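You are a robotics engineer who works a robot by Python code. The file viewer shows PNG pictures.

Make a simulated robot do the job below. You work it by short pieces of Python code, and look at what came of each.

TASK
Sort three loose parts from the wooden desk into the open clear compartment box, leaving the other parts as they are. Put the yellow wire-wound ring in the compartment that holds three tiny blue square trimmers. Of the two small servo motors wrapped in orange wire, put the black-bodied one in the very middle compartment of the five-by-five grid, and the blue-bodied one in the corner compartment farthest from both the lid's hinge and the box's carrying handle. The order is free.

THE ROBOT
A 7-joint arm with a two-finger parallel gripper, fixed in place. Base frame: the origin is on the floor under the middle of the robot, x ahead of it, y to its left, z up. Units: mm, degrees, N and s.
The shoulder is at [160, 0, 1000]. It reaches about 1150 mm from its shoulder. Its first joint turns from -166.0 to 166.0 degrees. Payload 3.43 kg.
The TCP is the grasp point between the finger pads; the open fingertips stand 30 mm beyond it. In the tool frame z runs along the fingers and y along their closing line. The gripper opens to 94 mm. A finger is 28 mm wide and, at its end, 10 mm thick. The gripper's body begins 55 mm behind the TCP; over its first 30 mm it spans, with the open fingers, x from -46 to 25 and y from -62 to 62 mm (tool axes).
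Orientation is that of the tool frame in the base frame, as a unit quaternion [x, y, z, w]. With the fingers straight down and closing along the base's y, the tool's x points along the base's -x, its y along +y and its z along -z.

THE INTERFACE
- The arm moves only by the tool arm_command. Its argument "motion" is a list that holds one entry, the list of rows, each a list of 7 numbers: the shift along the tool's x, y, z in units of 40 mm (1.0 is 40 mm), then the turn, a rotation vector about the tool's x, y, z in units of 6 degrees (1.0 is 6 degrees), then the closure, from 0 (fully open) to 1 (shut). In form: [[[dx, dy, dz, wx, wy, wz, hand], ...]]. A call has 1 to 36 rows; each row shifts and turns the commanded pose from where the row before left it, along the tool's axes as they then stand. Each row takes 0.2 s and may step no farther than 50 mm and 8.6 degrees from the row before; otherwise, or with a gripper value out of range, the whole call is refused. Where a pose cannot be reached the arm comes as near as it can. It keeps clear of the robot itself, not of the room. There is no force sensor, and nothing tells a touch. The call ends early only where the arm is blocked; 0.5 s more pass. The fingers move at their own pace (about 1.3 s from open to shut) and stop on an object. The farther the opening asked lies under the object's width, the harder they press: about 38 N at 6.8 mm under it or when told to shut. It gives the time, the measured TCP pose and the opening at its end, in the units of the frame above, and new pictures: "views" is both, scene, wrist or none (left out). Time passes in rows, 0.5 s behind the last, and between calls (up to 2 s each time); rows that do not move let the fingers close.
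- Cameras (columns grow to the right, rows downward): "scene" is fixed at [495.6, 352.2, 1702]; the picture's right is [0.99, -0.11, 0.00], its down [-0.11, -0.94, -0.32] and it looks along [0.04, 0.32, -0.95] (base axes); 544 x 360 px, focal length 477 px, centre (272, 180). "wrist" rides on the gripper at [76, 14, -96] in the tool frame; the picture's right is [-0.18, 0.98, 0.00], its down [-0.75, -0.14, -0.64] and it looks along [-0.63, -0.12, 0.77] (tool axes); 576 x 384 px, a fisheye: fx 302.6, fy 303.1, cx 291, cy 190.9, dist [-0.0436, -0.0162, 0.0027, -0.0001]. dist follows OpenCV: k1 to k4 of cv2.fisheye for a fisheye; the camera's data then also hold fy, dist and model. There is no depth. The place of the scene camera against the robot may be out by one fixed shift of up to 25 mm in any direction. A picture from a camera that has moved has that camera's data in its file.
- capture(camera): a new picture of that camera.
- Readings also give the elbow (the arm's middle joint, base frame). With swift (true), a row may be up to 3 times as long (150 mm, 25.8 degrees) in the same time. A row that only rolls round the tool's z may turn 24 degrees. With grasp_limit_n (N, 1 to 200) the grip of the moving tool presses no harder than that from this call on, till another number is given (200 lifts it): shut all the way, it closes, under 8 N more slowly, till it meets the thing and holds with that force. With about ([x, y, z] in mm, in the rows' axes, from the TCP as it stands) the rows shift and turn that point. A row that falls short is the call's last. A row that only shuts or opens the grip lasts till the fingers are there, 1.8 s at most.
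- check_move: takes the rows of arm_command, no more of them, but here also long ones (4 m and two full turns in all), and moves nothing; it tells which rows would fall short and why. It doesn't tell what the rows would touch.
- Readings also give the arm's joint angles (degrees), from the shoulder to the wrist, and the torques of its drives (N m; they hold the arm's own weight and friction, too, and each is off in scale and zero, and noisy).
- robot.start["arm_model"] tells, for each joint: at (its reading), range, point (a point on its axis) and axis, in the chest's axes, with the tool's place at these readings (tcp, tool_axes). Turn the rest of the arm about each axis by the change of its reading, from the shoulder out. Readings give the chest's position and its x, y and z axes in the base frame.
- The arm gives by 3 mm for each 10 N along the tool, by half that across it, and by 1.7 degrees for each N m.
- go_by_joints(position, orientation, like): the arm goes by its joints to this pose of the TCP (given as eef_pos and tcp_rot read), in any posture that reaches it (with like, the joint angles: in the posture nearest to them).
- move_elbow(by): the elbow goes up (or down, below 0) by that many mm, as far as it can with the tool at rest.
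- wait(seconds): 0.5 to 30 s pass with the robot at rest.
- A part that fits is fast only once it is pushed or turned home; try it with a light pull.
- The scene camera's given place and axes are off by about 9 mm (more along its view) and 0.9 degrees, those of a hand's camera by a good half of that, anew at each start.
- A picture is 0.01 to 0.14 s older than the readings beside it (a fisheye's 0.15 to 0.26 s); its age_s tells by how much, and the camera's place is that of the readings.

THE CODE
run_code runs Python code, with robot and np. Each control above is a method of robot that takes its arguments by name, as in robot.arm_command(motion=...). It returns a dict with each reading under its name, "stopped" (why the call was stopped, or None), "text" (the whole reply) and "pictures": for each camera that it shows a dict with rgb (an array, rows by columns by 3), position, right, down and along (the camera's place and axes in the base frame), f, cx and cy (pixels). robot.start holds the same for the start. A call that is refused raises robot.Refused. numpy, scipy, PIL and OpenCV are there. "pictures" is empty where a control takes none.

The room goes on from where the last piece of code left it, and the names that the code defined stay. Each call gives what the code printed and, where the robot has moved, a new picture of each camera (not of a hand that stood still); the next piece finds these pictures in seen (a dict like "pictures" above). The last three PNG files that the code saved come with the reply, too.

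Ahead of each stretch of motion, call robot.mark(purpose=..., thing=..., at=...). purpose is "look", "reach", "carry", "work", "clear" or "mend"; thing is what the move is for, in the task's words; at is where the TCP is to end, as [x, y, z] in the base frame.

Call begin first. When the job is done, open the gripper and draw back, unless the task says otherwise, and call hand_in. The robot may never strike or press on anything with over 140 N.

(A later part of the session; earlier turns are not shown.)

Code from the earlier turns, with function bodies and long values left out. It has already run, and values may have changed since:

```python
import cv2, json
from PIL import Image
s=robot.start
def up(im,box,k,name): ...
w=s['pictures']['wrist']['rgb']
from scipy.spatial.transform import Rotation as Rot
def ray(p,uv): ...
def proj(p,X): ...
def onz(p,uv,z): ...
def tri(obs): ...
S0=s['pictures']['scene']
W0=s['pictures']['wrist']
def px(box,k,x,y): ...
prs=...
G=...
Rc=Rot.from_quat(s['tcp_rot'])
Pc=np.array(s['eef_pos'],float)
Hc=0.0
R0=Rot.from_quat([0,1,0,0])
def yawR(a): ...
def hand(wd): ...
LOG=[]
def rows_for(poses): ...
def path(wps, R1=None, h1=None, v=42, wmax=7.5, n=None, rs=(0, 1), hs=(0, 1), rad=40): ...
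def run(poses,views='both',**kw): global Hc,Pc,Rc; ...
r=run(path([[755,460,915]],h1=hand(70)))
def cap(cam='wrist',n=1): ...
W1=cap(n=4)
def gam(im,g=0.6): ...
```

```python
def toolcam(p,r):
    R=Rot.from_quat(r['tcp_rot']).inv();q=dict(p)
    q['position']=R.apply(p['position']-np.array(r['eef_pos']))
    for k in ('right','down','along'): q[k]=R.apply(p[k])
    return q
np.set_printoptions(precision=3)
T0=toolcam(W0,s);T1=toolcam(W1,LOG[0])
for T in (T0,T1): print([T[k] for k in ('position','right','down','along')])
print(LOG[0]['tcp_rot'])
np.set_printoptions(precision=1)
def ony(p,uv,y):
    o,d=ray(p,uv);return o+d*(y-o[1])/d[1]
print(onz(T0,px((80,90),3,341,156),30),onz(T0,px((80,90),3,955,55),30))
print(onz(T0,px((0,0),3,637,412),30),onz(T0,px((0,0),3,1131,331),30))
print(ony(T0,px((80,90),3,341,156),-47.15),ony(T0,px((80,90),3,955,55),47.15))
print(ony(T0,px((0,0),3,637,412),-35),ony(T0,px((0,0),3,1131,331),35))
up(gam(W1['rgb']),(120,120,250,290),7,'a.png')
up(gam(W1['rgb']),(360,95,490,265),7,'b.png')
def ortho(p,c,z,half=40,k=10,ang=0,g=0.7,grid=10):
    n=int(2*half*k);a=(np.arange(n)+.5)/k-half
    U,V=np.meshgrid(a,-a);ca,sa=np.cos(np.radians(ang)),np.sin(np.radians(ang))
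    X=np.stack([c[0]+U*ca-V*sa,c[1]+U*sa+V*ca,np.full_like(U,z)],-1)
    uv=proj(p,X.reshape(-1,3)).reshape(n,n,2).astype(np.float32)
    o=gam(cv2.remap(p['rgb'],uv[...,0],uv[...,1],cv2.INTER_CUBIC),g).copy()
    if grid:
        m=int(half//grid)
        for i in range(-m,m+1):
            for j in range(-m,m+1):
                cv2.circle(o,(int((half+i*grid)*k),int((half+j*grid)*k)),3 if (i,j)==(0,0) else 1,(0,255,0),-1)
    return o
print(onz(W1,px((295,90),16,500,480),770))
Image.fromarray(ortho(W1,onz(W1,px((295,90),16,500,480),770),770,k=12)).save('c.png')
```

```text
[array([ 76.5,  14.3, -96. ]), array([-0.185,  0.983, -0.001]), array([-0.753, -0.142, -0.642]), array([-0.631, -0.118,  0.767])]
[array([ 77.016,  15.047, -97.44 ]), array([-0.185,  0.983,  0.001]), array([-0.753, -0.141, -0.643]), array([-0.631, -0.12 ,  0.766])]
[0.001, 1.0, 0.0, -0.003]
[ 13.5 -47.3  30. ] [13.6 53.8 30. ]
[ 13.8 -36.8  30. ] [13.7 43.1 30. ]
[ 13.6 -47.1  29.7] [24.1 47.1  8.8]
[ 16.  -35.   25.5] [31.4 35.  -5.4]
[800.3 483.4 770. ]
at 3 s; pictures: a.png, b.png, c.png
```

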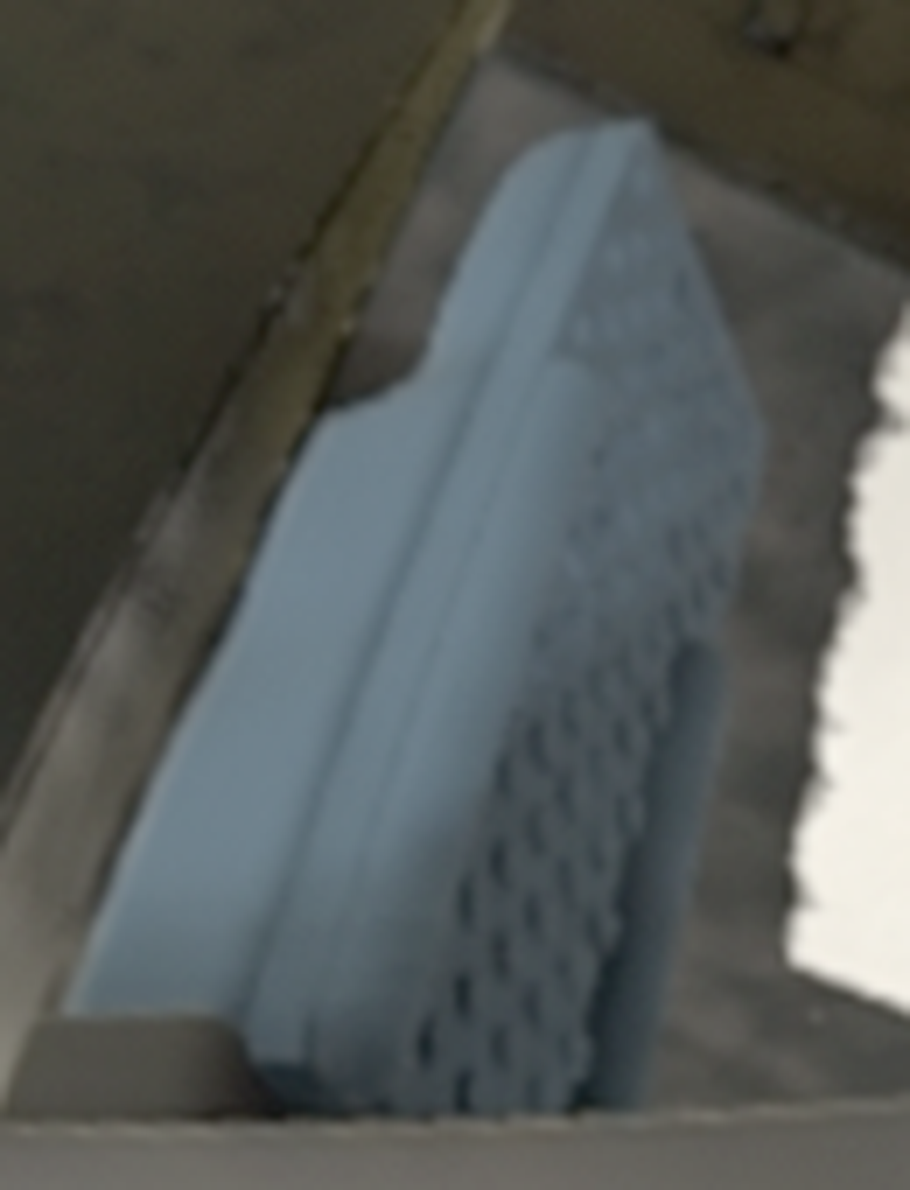

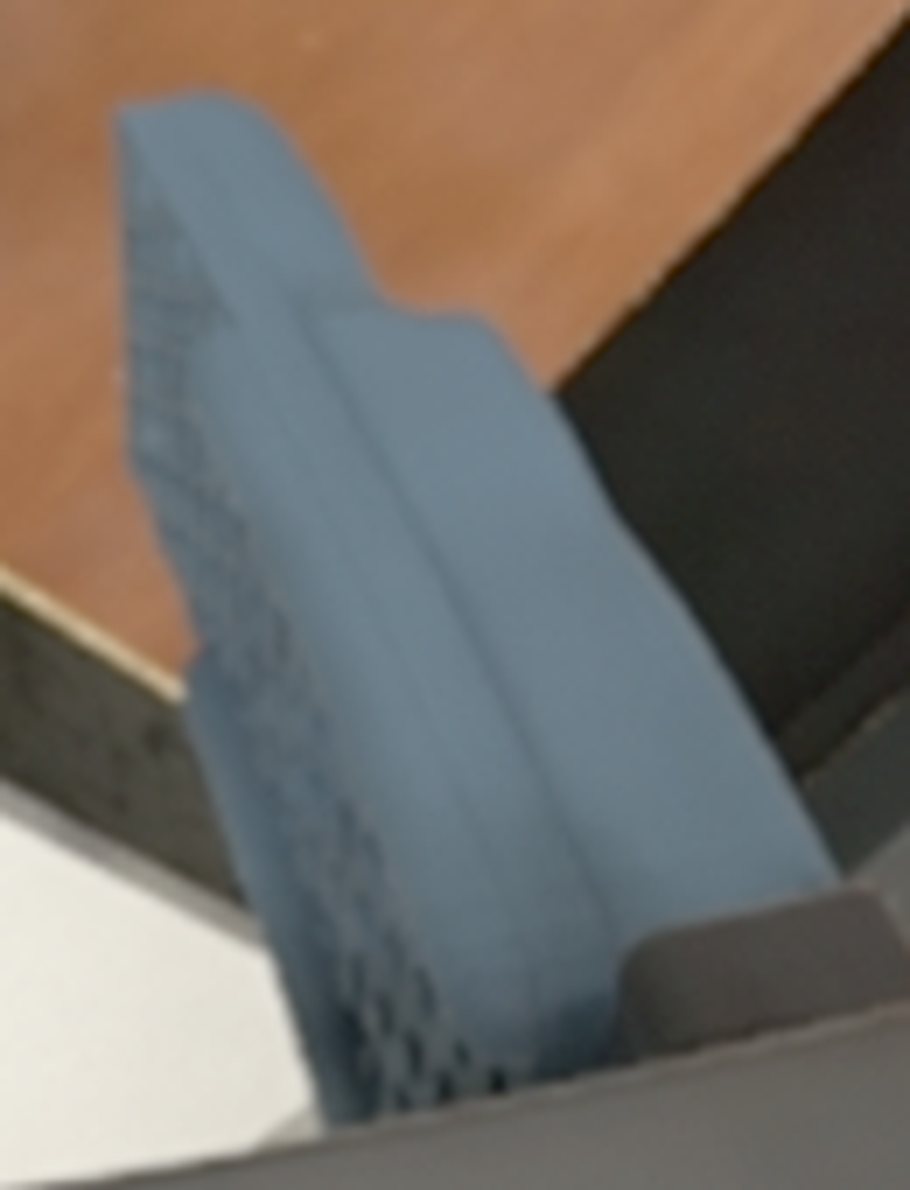

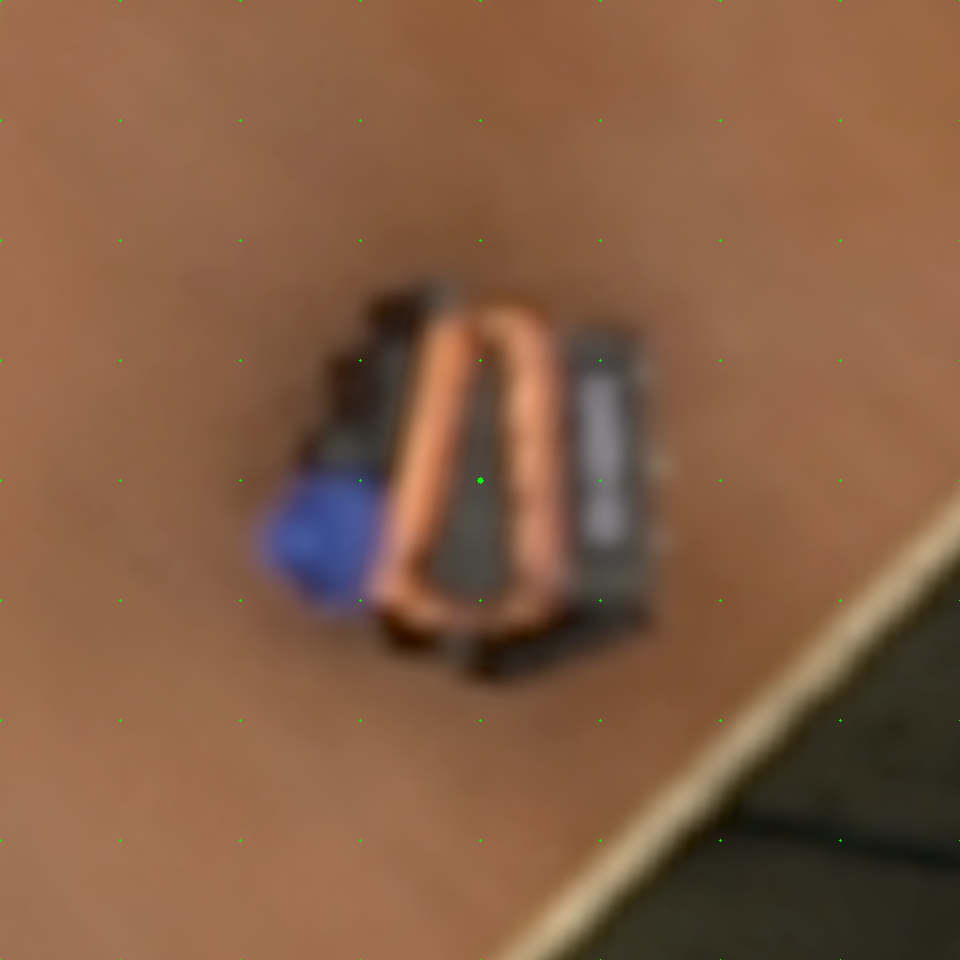

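```python
for z in (30,):
  for uv in [px((120,120),7,648,120),px((120,120),7,765,430),px((360,95),7,118,108),px((360,95),7,133,465)]:
    print(uv,onz(T0,uv,z))
def onx(p,uv,x):
    o,d=ray(p,uv);return o+d*(x-o[0])/d[0]
print('left outline')
for q in [(648,120),(575,128),(520,165),(440,320),(415,375),(325,410),(235,630),(70,1010),(555,355),(595,380),(400,1050)]: print(q,onx(T0,px((120,120),7,*q),14))
print('right outline')
for q in [(118,108),(210,88),(265,110),(345,220),(385,300),(480,317),(615,510),(835,875),(235,320),(195,345),(490,1050)]: print(q,onx(T0,px((360,95),7,*q),14))
up(gam(W0['rgb']),(90,120,220,290),7,'a.png')
up(gam(W0['rgb']),(390,95,520,265),7,'b.png')
```

```text
(212.07142857142856, 136.64285714285714) [ 13.8 -36.7  30. ]
(228.78571428571428, 180.92857142857144) [-14.2 -36.7  30. ]
(376.35714285714283, 109.92857142857143) [13.7 43.  30. ]
(378.5, 160.92857142857144) [-15.7  43.2  30. ]
left outline
(648, 120) [ 14.  -36.5  29.7]
(575, 128) [ 14.  -42.6  30.9]
(520, 165) [ 14.  -45.8  27.1]
(440, 320) [ 14.  -46.2   8.4]
(415, 375) [ 14.  -46.1   2.5]
(325, 410) [ 14.  -52.1   0.6]
(235, 630) [ 14.  -51.  -19.3]
(70, 1010) [ 14.  -51.5 -45.4]
(555, 355) [ 14.  -36.2   1.8]
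(595, 380) [ 14.  -32.7  -1.6]
(400, 1050) [ 14.  -31.5 -48.3]
right outline
(118, 108) [14.  42.9 29.4]
(210, 88) [14.  49.8 30.9]
(265, 110) [14.  52.5 26.7]
(345, 220) [14.  52.8 11.1]
(385, 300) [14.  52.   1.7]
(480, 317) [14.  56.9 -1.2]
(615, 510) [ 14.   57.3 -19.6]
(835, 875) [ 14.   57.6 -45.1]
(235, 320) [14.  42.8  1.5]
(195, 345) [14.  39.9 -0.5]
(490, 1050) [ 14.   39.4 -50. ]
at 3 s; pictures: a.png, b.png
```

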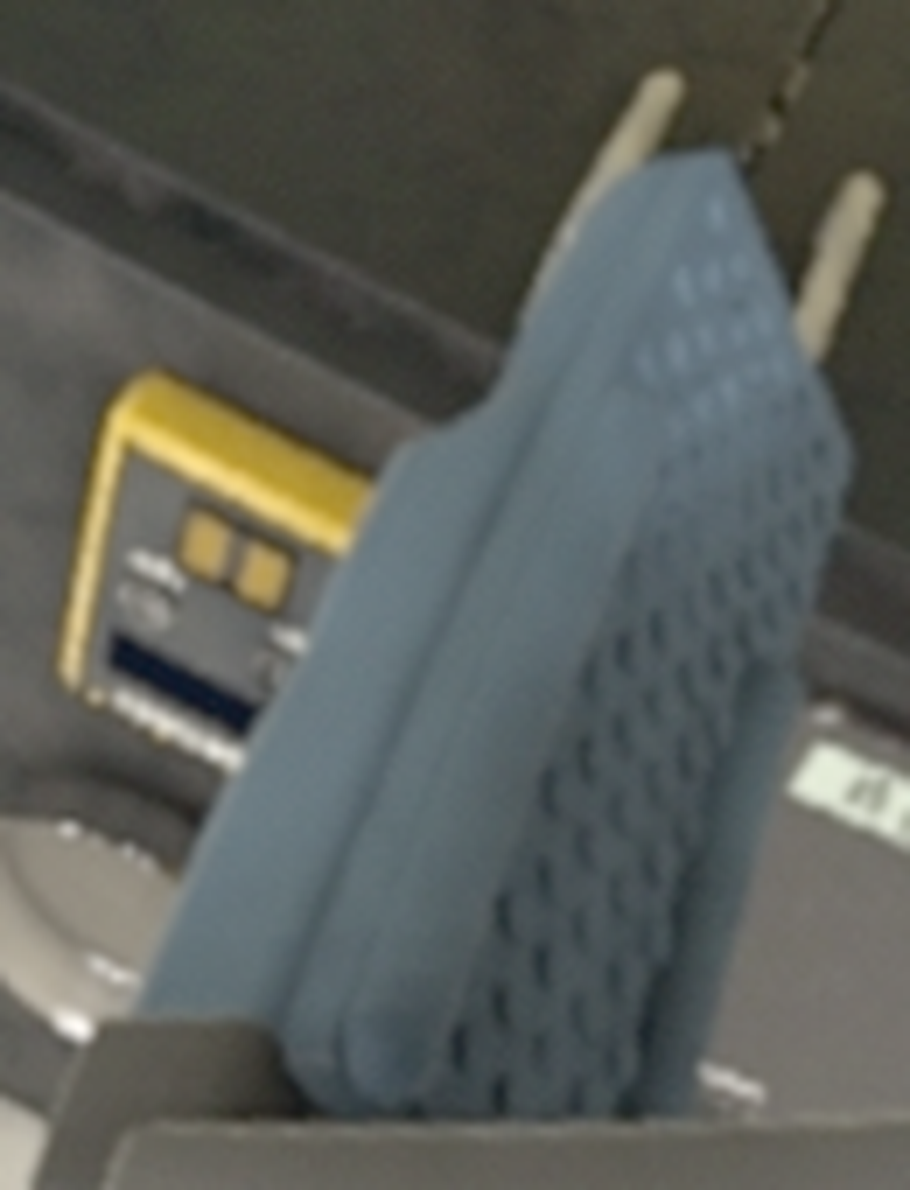

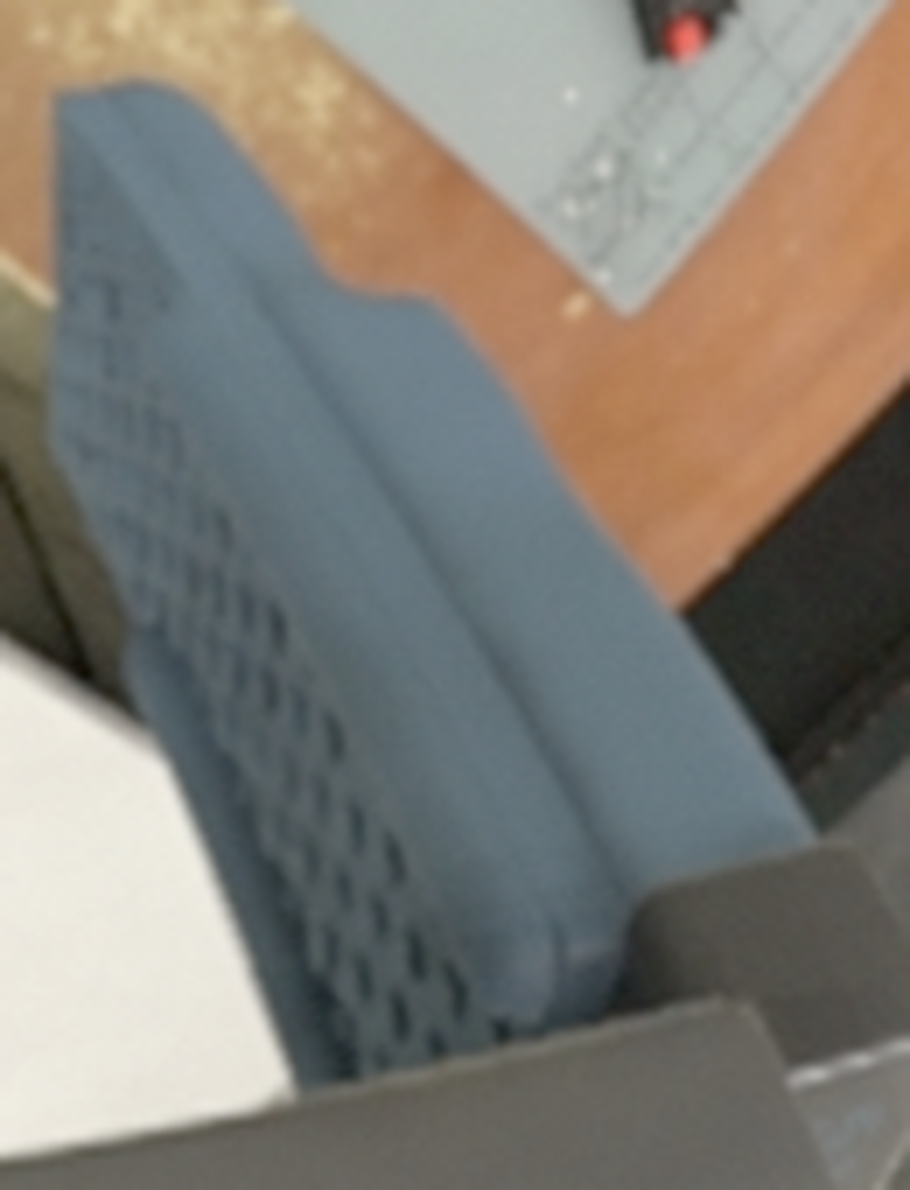

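```python
r=run(path([[796,479,832]],R1=yawR(2),h1=hand(48)),views='none')
W2=cap(n=4)
up(W2['rgb'],(0,0,576,384),3,'a.png')
up(gam(W2['rgb']),(240,40,370,170),8,'b.png')
Image.fromarray(ortho(W2,[800.3,483.4],770,k=12)).save('c.png')
```

```text
1 rows 4 t 5.2 stopped None pos [795.5, 478.6, 834.1] err [-0.5 -0.4  2.1] rerr [-0.2  0.1 -0.3] w 47.8 
 j [-35.2, 52.0, 3.2, 75.2, -3.3, 53.1, 37.4] tq [-0.68, -43.2, -0.02, -11.01, -0.27, 0.13, 0.06]
at 5 s; pictures: scene, wrist, a.png, b.png, c.png
```

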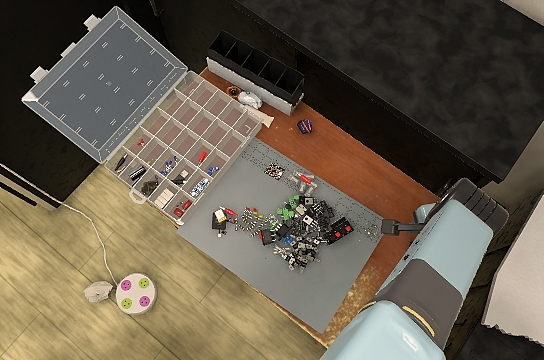

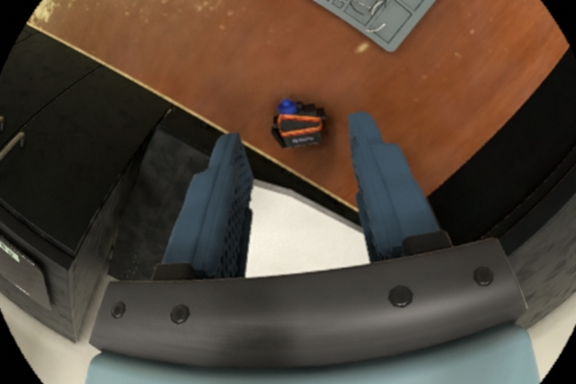

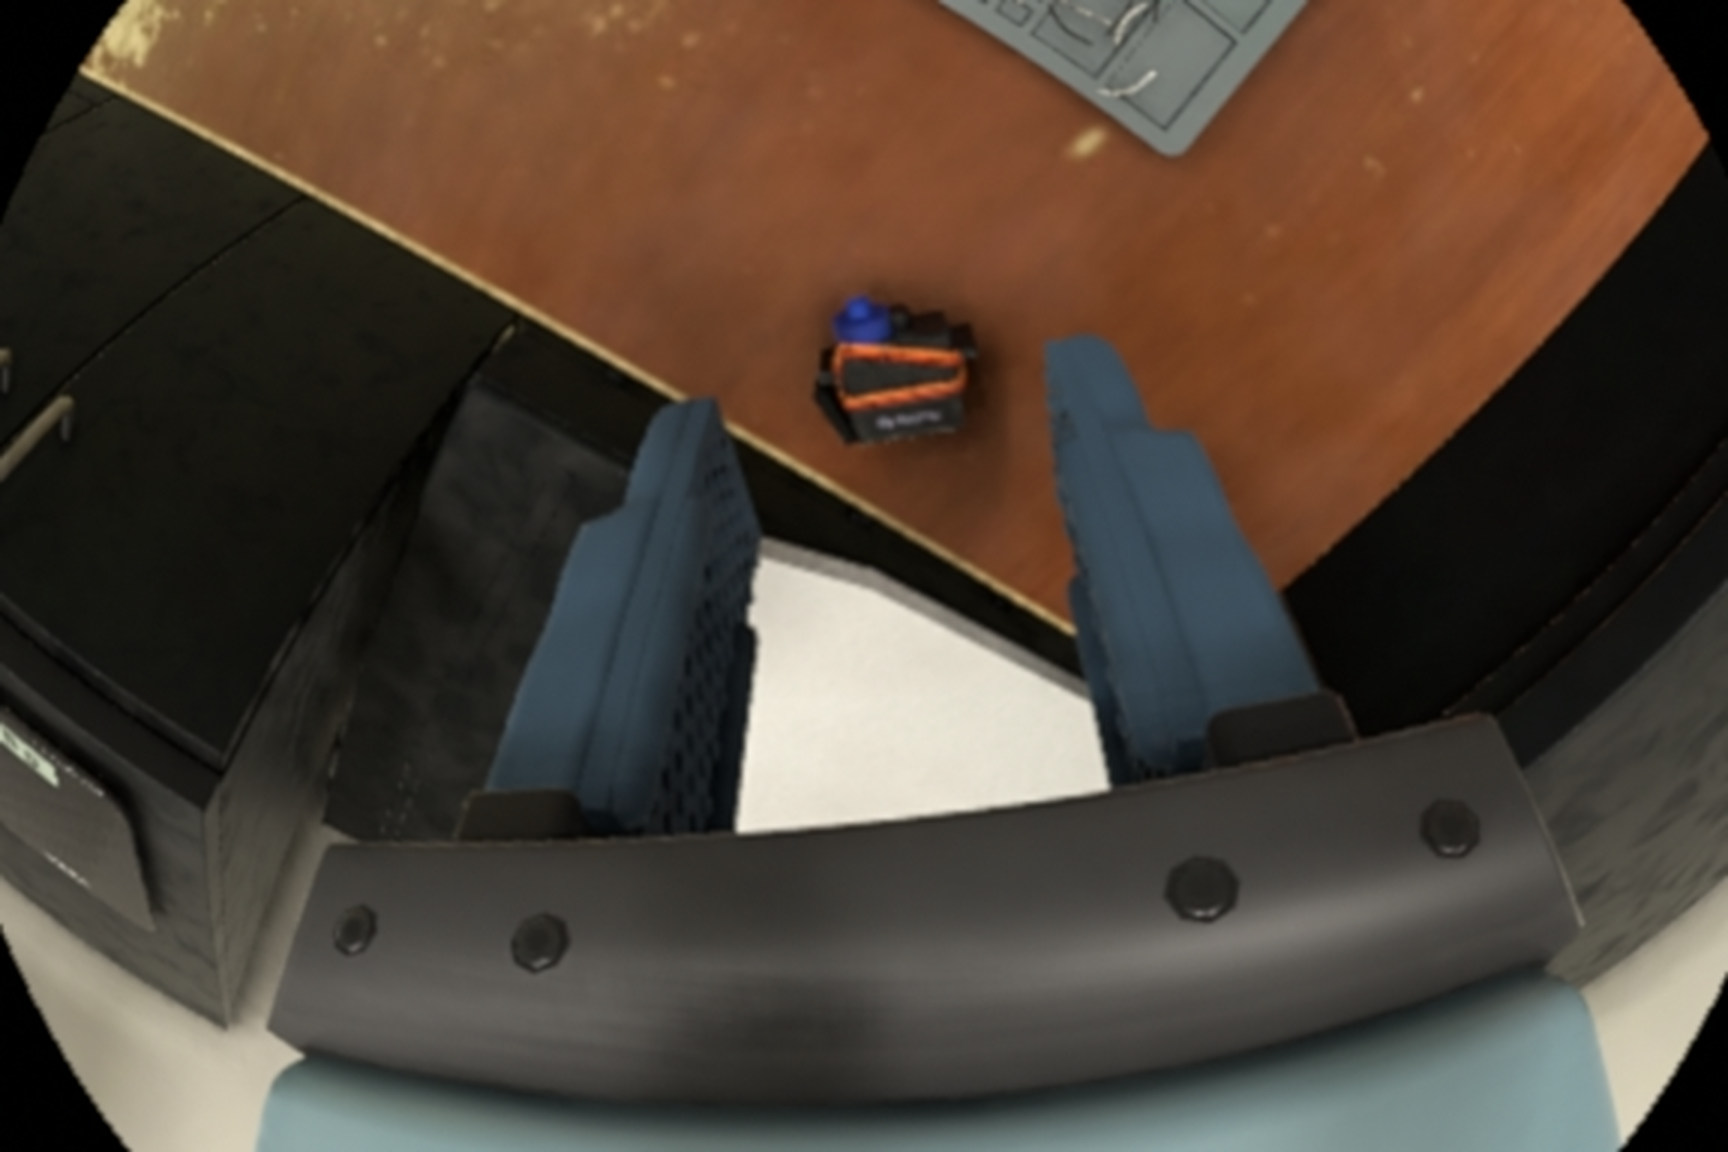

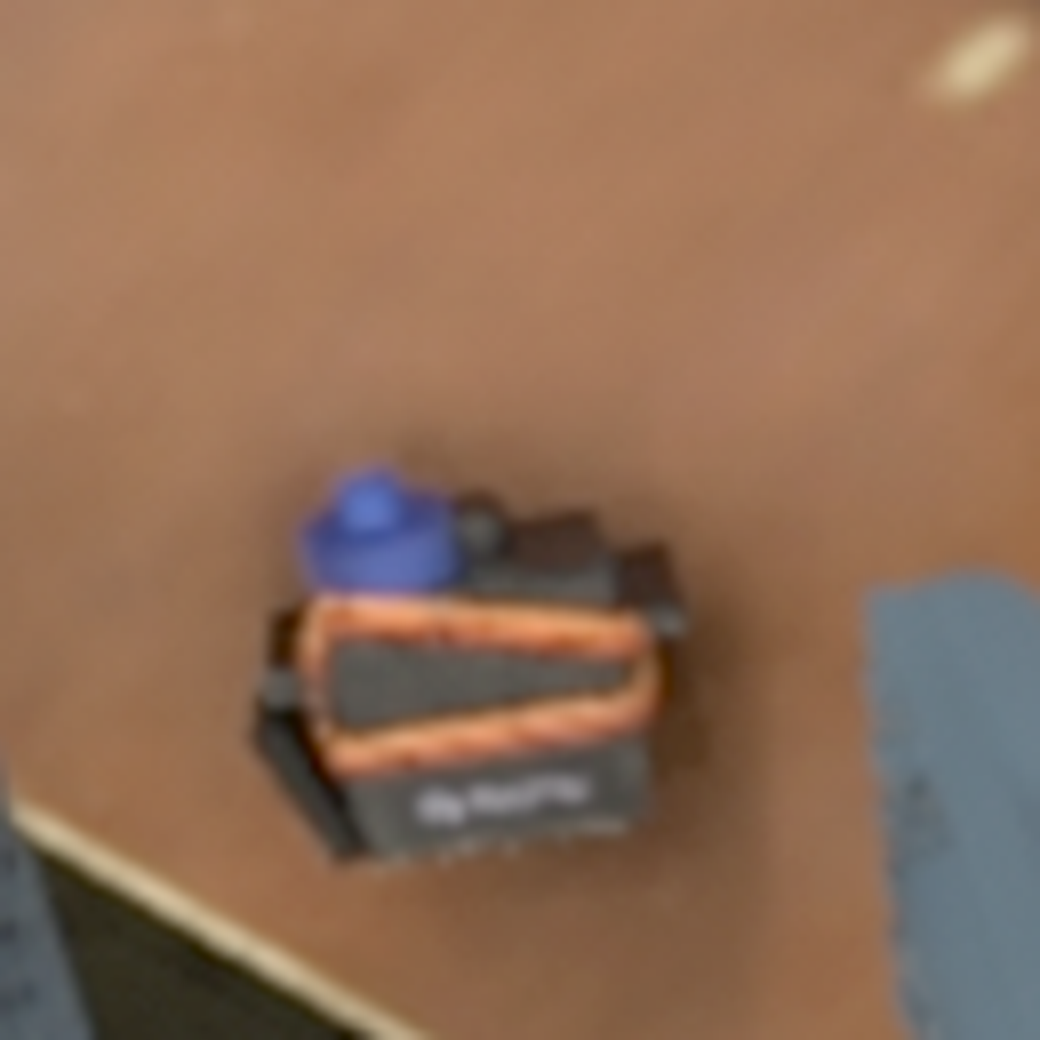

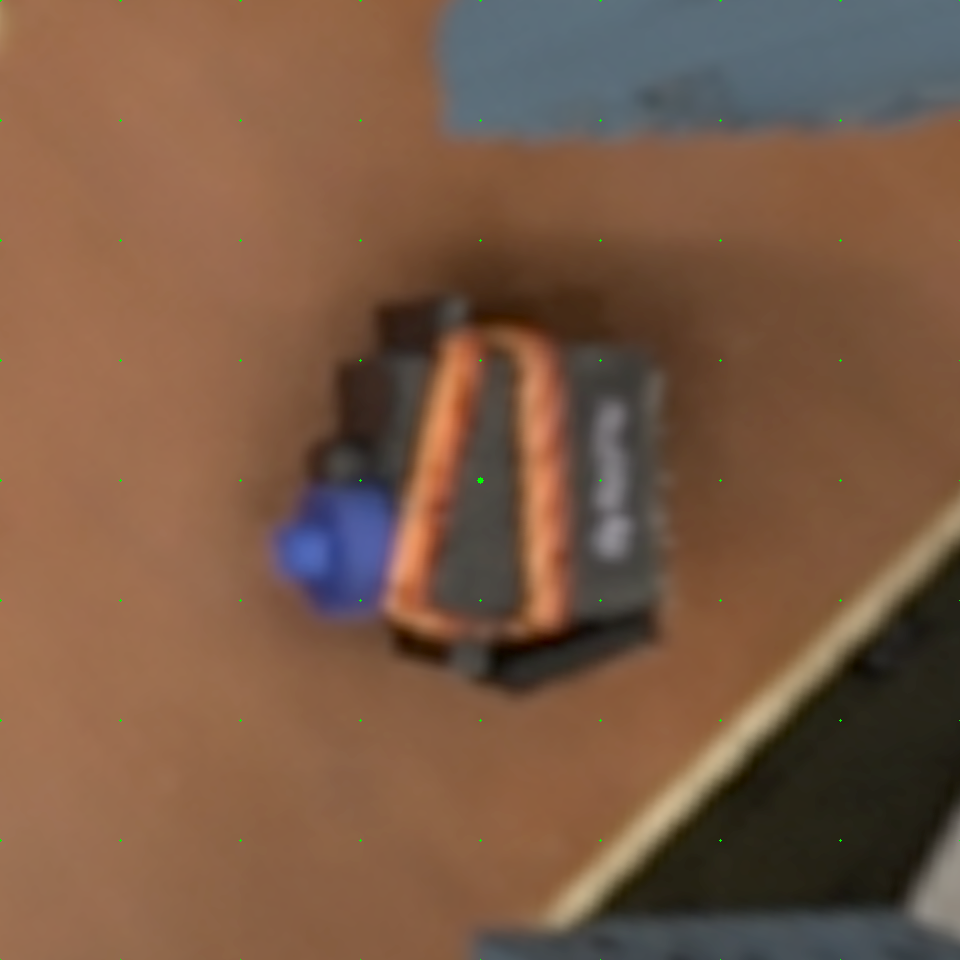

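```python
c=robot.capture(camera='wrist');print({k:v for k,v in c.items() if k!='pictures'})
from scipy.optimize import least_squares
Tp=T0['position'].copy();TR=np.c_[T0['right'],T0['down'],T0['along']]
TR=Rot.from_matrix(TR)
def toolpose(p):
    Rw=Rot.from_matrix(np.c_[p['right'],p['down'],p['along']])*TR.inv()
    return p['position']-Rw.apply(Tp),Rw
for W in (W0,W1,W2):
    P,R=toolpose(W);print(P,(R*R0.inv()).as_rotvec(degrees=True).round(2))
def mk(p,pos,R):
    q=dict(p);M=R.as_matrix();q['position']=pos;q['right'],q['down'],q['along']=M[:,0],M[:,1],M[:,2];return q
def corr(p,c,e=np.zeros(6)):
    P,R=toolpose(p);P=P+e[:3];R=Rot.from_rotvec(e[3:],degrees=True)*R
    return mk(p,P+R.apply(Tp+c[:3]),R*Rot.from_rotvec(c[3:],degrees=True)*TR)
def tcam(c): return mk(T0,Tp+c[:3],Rot.from_rotvec(c[3:],degrees=True)*TR)
o=[ortho(W,[745,520],755,half=130,k=2.2,grid=0,g=.8) for W in (W0,W1,W2)]
Image.fromarray(np.hstack(o)).save('a.png')
up(gam(W2['rgb']),(190,100,400,220),7,'b.png')
```

```text
{'stopped': None, 'text': 'taken', 'taken': ''}
[ 552.5  226.1 1083.3] [0. 0. 0.]
[754.5 461.1 915.3] [-0.1  0.3 -0.1]
[795.9 479.1 833.2] [-0.2  0.2  1.8]
at 5 s; pictures: a.png, b.png
```

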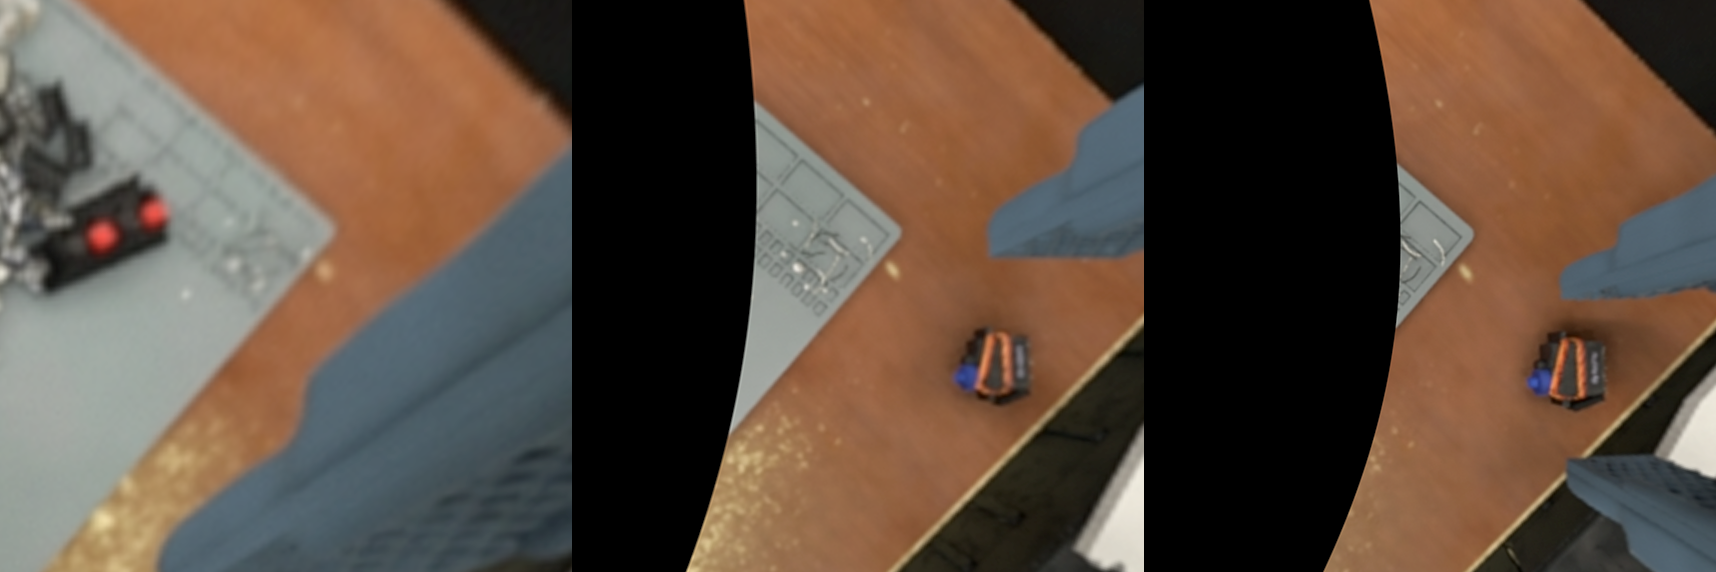

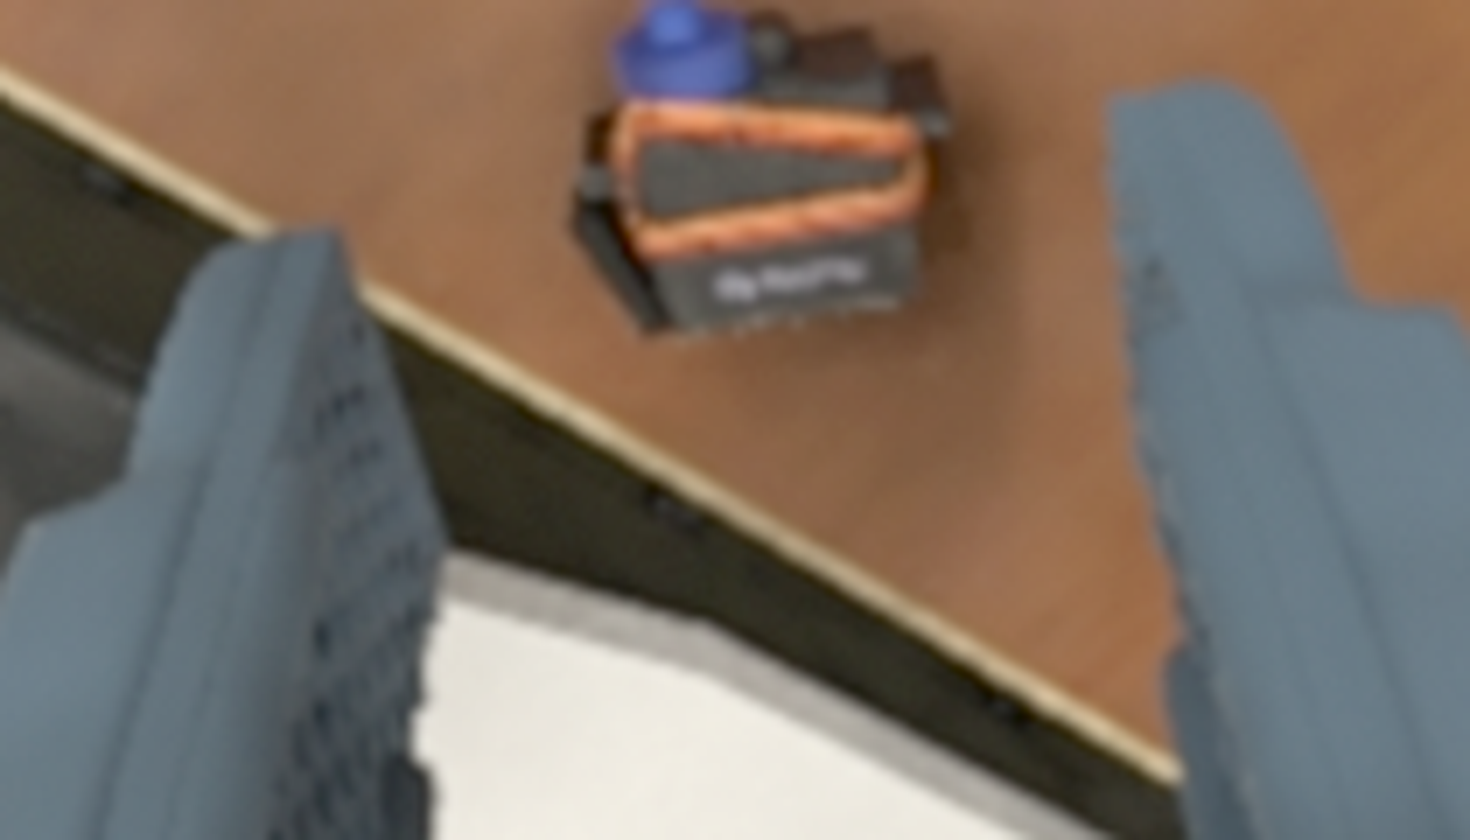

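```python
print(onz(T0,px((190,100),7,338,228),30),onz(T0,px((190,100),7,447,545),30),onz(T0,px((190,100),7,1108,100),30))
def patch(p,c,z,half,k=2):
    o=ortho(p,c,z,half=half,k=k,grid=0,g=1).astype(np.float32)
    return o
def valid(p,c,z,h):
    uv=proj(p,[[c[0]+a,c[1]+b,z] for a in(-h,h) for b in(-h,h)])
    H,Wd=p['rgb'].shape[:2]
    return (uv[:,0]>1).all() and (uv[:,0]<Wd-2).all() and (uv[:,1]>1).all() and (uv[:,1]<H-2).all()
def match(pa,pb,c,z,half=8,srch=6,k=2,blur=1.0,c2=None):
    c2=c if c2 is None else c2
    if not(valid(pa,c,z,half) and valid(pb,c2,z,half)): return None
    A=cv2.GaussianBlur(patch(pa,c,z,half,k).sum(-1),(0,0),blur*k);B=cv2.GaussianBlur(patch(pb,c2,z,half+srch,k).sum(-1),(0,0),blur*k*.7)
    m=cv2.matchTemplate(B,A,cv2.TM_CCOEFF_NORMED);_,sc,_,(x,y)=cv2.minMaxLoc(m)
    if x in(0,m.shape[1]-1) or y in(0,m.shape[0]-1): return None
    dx=.5*(m[y,x-1]-m[y,x+1])/(m[y,x-1]-2*m[y,x]+m[y,x+1]);dy=.5*(m[y-1,x]-m[y+1,x])/(m[y-1,x]-2*m[y,x]+m[y+1,x])
    d=np.array([(x+dx)/k-srch,-((y+dy)/k-srch)])
    return proj(pb,[c2[0]+d[0],c2[1]+d[1],z])[0],sc,d
VW=[W0,W1,W2]
PTS=[] # (kind,[(view,uv)...])
seeds=[(1101,203),(1329,154),(1298,206),(1228,257),(1213,304),(822,162),(803,122),(893,85),(706,132),(845,97),(775,45),(650,15),(520,35),(370,95),(310,50),(660,70),(745,40)]
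for q in seeds:
    X=onz(W1,px((0,0),3,*q),755);ob=[(1,proj(W1,X)[0])];out=[]
    for i in (0,2):
        m=match(W1,VW[i],X,755,half=7,srch=5,blur=1.0 if i==0 else .5)
        if m: out.append((i,round(m[1],2),m[2]))
        if m and m[1]>.8: ob.append((i,m[0]))
    print(q,X,out)
    if len(ob)>1: PTS.append(('desk',ob))
```

```text
[ 13.5 -23.4  30. ] [-14.4 -22.9  30. ] [13.5 29.2 30. ]
(1101, 203) [760.8 527.2 755. ] [(0, 0.93, array([ 2. , -0.5], dtype=float32)), (2, 0.97, array([ 0.4, -1. ], dtype=float32))]
(1329, 154) [748.9 603.8 755. ] [(0, 0.87, array([ 1.9, -0. ], dtype=float32)), (2, 0.97, array([ 0.5, -0.8], dtype=float32))]
(1298, 206) [766.3 592.1 755. ] [(0, 0.93, array([ 1.4, -0.4], dtype=float32)), (2, 0.98, array([ 0.5, -0.9], dtype=float32))]
(1228, 257) [782.3 567.1 755. ] [(0, 0.92, array([ 1.7, -0.1], dtype=float32)), (2, 0.98, array([ 0.6, -1. ], dtype=float32))]
(1213, 304) [798.2 561.6 755. ] [(0, 0.92, array([ 1.7, -0.6], dtype=float32)), (2, 0.99, array([ 0.6, -1. ], dtype=float32))]
(822, 162) [735.7 449.1 755. ] [(0, 0.63, array([ 1.4, -0.2], dtype=float32)), (2, 0.97, array([ 0.3, -1.3], dtype=float32))]
(803, 122) [722.6 446.4 755. ] [(0, 0.92, array([ 2. , -1.1], dtype=float32))]
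(893, 85) [716.6 473.1 755. ] [(0, 0.84, array([ 2.5, -1.3], dtype=float32))]
(706, 132) [719.  418.8 755. ] []
(845, 97) [717.6 459.4 755. ] [(0, 0.96, array([ 1.9, -0.8], dtype=float32))]
(775, 45) [698.  443.7 755. ] [(0, 0.96, array([ 1.8, -0.4], dtype=float32))]
(650, 15) [679.5 411.9 755. ] []
(520, 35) [672.2 373.1 755. ] [(0, 0.97, array([ 1.2, -0.6], dtype=float32))]
(370, 95) [670.5 318.3 755. ] [(0, 0.99, array([ 1.2, -0.5], dtype=float32)), (2, 1.0, array([ 0.4, -1.6], dtype=float32))]
(310, 50) [644.8 300.9 755. ] [(0, 0.92, array([ 1.1, -0.2], dtype=float32))]
(660, 70) [696.9 410.6 755. ] []
(745, 40) [694.5 436.  755. ] [(0, 0.94, array([ 1.3, -0.9], dtype=float32))]
at 5 s; pictures: none, as the robot has not moved
```

```python
TIPS=[(px((120,120),7,648,120),px((120,120),7,765,430),px((360,95),7,118,108)),(px((190,100),7,338,228),px((190,100),7,447,545),px((190,100),7,1108,100)),(px((90,120),7,727,150),px((90,120),7,853,455),px((390,95),7,55,97))]
def BA(verbose=True):
    global CC,EE,ZD,XP
    nv=len(VW);X0=[]
    for kind,ob in PTS:
        X0.append(onz(VW[ob[0][0]],ob[0][1],755) if kind=='desk' else (onz(VW[ob[0][0]],ob[0][1],795) if kind=='rim' else tri([(VW[i],uv) for i,uv in ob])[0]))
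    x0=np.r_[np.zeros(6),755,795,np.zeros(6*nv),np.array(X0).ravel()]
    def f(x):
        c=x[:6];e=x[8:8+6*nv].reshape(nv,6);X=x[8+6*nv:].reshape(-1,3)
        res=[c[:3]/3,c[3:]/.35,(e[:,:3]/.5).ravel(),(e[:,3:]/.1).ravel(),[(x[7]-x[6]-40)/30]]
        cams=[corr(VW[i],c,e[i]) for i in range(nv)]
        for (kind,ob),Q in zip(PTS,X):
            for i,uv in ob: res.append((proj(cams[i],Q)[0]-uv)/.4)
            if kind=='desk': res.append([(Q[2]-x[6])/.2])
            if kind=='rim': res.append([(Q[2]-x[7])/.3])
        T=tcam(c)
        for a,b,d in TIPS:
            A,B,D=onz(T,a,30),onz(T,b,30),onz(T,d,30)
            res.append(np.array([(A[0]+B[0])/2/.7,(A[0]-B[0]-28)/1.,(A[1]+D[1])/2/.4,(A[0]-D[0])/.5]))
        return np.concatenate(res)
    so=least_squares(f,x0,loss='soft_l1',x_scale='jac',max_nfev=40)
    x=so.x;CC=x[:6];ZD=x[6];EE=x[8:8+6*nv].reshape(nv,6);XP=x[8+6*nv:].reshape(-1,3)
    sd=np.sqrt(np.diag(np.linalg.inv(so.jac.T@so.jac)))
    with np.printoptions(precision=2): print('cam',CC,'sd',sd[:6],'desk',round(ZD,1),round(sd[6],1),'rim',round(x[7],1),round(sd[7],1),'rms',np.sqrt(np.mean(so.fun**2)).round(2));print(EE) if verbose else 0
    return [corr(VW[i],CC,EE[i]) for i in range(nv)],x[7]
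CV,_=BA()
b1=lambda x,y:px((295,90),16,x,y);b2=lambda x,y:px((240,40),8,x,y)
for n,a,b in [('label',b1(552,635),b2(502,798)),('tabR',b1(765,385),b2(668,622)),('tabL',b1(250,485),b2(280,690)),('shaft',b1(372,250),b2(368,505)),('wire',b1(340,590),b2(345,760))]:
    print(n,tri([(CV[1],a),(CV[2],b)]))
for n,q,z in [('tabR top',(685,622),ZD+12),('tabL top',(262,690),ZD+12),('botR',(645,822),ZD+12),('botL',(372,865),ZD+12),('shaft',(370,485),ZD+7),('tabR low',(668,548),ZD),('conn',(252,735),ZD+10),('conn2',(335,860),ZD+10)]: print(n,onz(CV[2],b2(*q),z))
```

```text
cam [ 0.34 -3.07  0.46  0.08 -0.04 -0.12] sd [1.26 0.47 1.91 0.15 0.19 0.14] desk 755.3 2.1 rim 795.3 30.1 rms 0.3
[[-0.07  0.09 -0.    0.    0.03  0.04]
 [ 0.28 -0.6   0.12 -0.02 -0.03 -0.02]
 [-0.18  0.36 -0.12  0.02  0.   -0.01]]
label (array([807.3, 480.9, 775.9]), [0.1, 0.1])
tabR (array([794. , 494.3, 776.4]), [0.3, 0.3])
tabL (array([798.3, 465.8, 770.7]), [0.3, 0.3])
shaft (array([785.1, 474.5, 770.3]), [0.0, 0.0])
wire (array([804.4, 469.7, 772.4]), [0.1, 0.1])
tabR top [799.  495.9 767.3]
tabL top [800.1 464.  767.3]
botR [815.9 491.2 767.3]
botL [816.7 469.6 767.3]
shaft [786.8 474.2 762.3]
tabR low [798.3 495.8 755.3]
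conn [804.9 462.2 765.3]
conn2 [817.  466.6 765.3]
at 5 s; pictures: none, as the robot has not moved
```

```python
SP=[]
for n,z in [('matA',ZD+2),('matB',ZD+2),('dot',ZD+2.5),('spot',ZD),('patch',ZD)]:
    a,b=prs[n];SP.append((px((240,180),6,*a),onz(CV[0],px((320,0),6,*b),z)))
SP.append((px((240,180),6,822,96),onz(CV[1],px((0,0),3,1329,154),ZD)))
SP.append((px((240,180),6,876,122),onz(CV[1],px((0,0),3,1298,206),ZD)))
SP.append((px((395,228),24,350,600),np.array([785.1,474.5,768.])))
SP.append((px((270,100),6,133,335),onz(CV[0],px((320,0),6,1364,340),ZD)))
SP.append((px((270,100),6,124,175),onz(CV[0],px((320,0),6,1457,366),ZD)))
SR=Rot.from_matrix(np.c_[S0['right'],S0['down'],S0['along']])
def fitS():
    def cam(x): return mk(S0,S0['position']+x[:3],Rot.from_rotvec(x[3:],degrees=True)*SR)
    def f(x): return np.r_[np.concatenate([(proj(cam(x),X)[0]-uv)/.5 for uv,X in SP]),x[:3]/15,x[3:]/.6]
    so=least_squares(f,np.zeros(6),loss='soft_l1');print(so.x,so.fun[:-6]*.5);return cam(so.x)
SC=fitS()
def gridfit(pts):
    ks=list(pts);A=np.array([[1,k[0]-2.5,k[1]-2.5] for k in ks]);B=np.array([pts[k][:2] for k in ks])
    M=np.linalg.lstsq(A,B,rcond=None)[0];return M,np.linalg.norm(M[1]),np.linalg.norm(M[2]),np.degrees(np.arctan2(M[1,1],M[1,0])),np.degrees(np.arctan2(M[2,1],M[2,0])),np.abs(A@M-B).max()
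for z in (785,795,805):
    print(z,gridfit({k:onz(SC,px((90,55),6,*v),z) for k,v in G.items() if 0<k[0]<5}))
Sa=cap('scene',4)
Image.fromarray(ortho(Sa|{k:SC[k] for k in('position','right','down','along')},[358,750],795,half=170,k=4,ang=-42.5,grid=20,g=1)).save('a.png')
```

```text
[ -1.7 -10.4  -0.1  -0.4  -0.3  -0.2] [-0.2 -0.   0.2 -0.7  0.5  0.1  0.   0.2 -0.3  1.   0.  -0.1  0.3  0.  -1.3 -0.6  0.5 -0.2 -0.4  0.6]
785 (array([[363.8, 752.5],
       [ 28.9, -27. ],
       [ 37.9,  41.2]]), np.float64(39.5694293335813), np.float64(55.9853347625363), np.float64(-43.01222088966981), np.float64(47.38094719292809), np.float64(0.8611974825602147))
795 (array([[365.2, 748. ],
       [ 28.6, -26.7],
       [ 37.5,  40.7]]), np.float64(39.13787752901052), np.float64(55.37474793696973), np.float64(-43.012220889669834), np.float64(47.380947192928126), np.float64(0.8518050972275546))
805 (array([[366.7, 743.5],
       [ 28.3, -26.4],
       [ 37.1,  40.3]]), np.float64(38.70632572443974), np.float64(54.764161111403176), np.float64(-43.01222088966981), np.float64(47.380947192928076), np.float64(0.8424127118950082))
at 5 s; pictures: a.png
```

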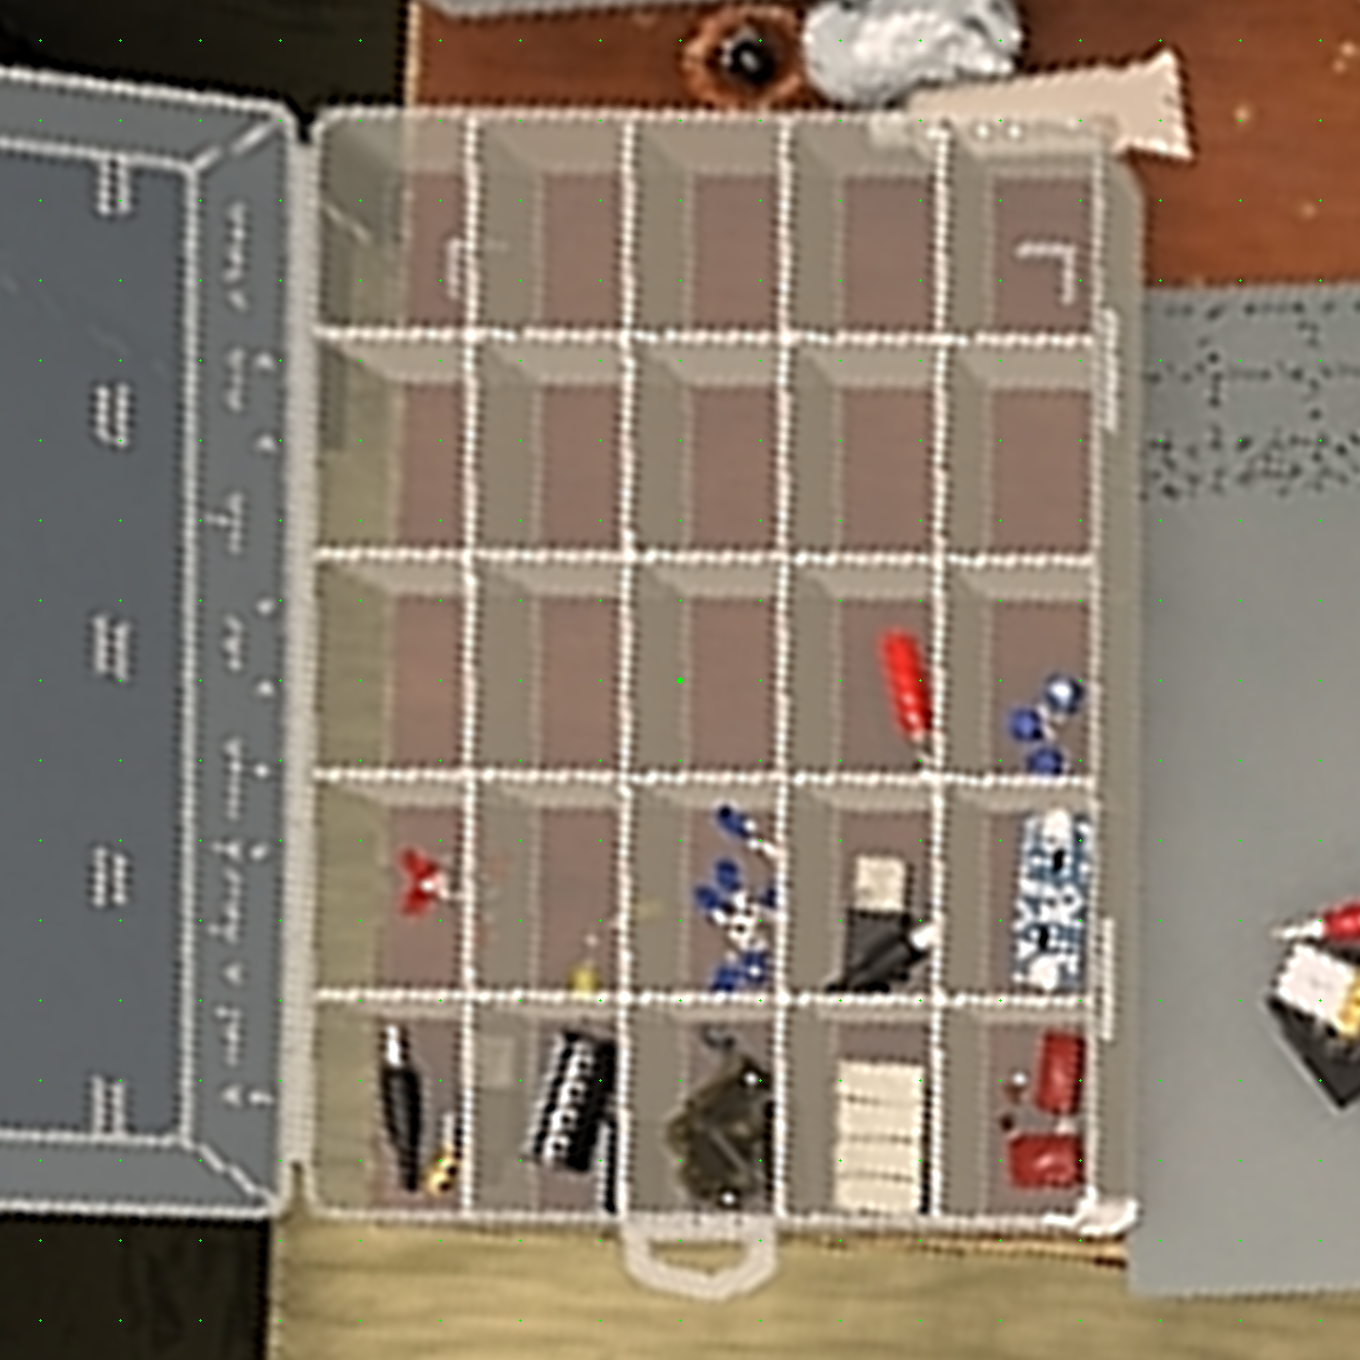

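```python
ps=path([[799.5,479,803]],R1=yawR(-88),h1=hand(42),wmax=8.4)
print(robot.check_move(motion=[rows_for(ps)])['text'])
r=run(ps,views='none')
W3=cap(n=4)
print(toolpose(W3)[0],(toolpose(W3)[1]*R0.inv()).as_rotvec(degrees=True))
up(gam(W3['rgb']),(200,70,400,220),7,'b.png')
Image.fromarray(ortho(corr(W3,CC),[799.5,479],771,k=12)).save('c.png')
```

```text
every row is in reach
2 rows 13 t 8.4 stopped None pos [798.4, 478.6, 803.3] err [-1.1 -0.4  0.3] rerr [-0.   0.2 -0.2] w 41.6 
 j [-46.9, 55.3, -17.6, 75.0, 18.4, 52.4, 113.3] tq [-0.05, -43.26, -4.55, -10.97, -0.29, 0.01, -0.04]
[800.2 479.7 805. ] [ -0.1   0.2 -88.1]
at 8 s; pictures: scene, wrist, b.png, c.png
```

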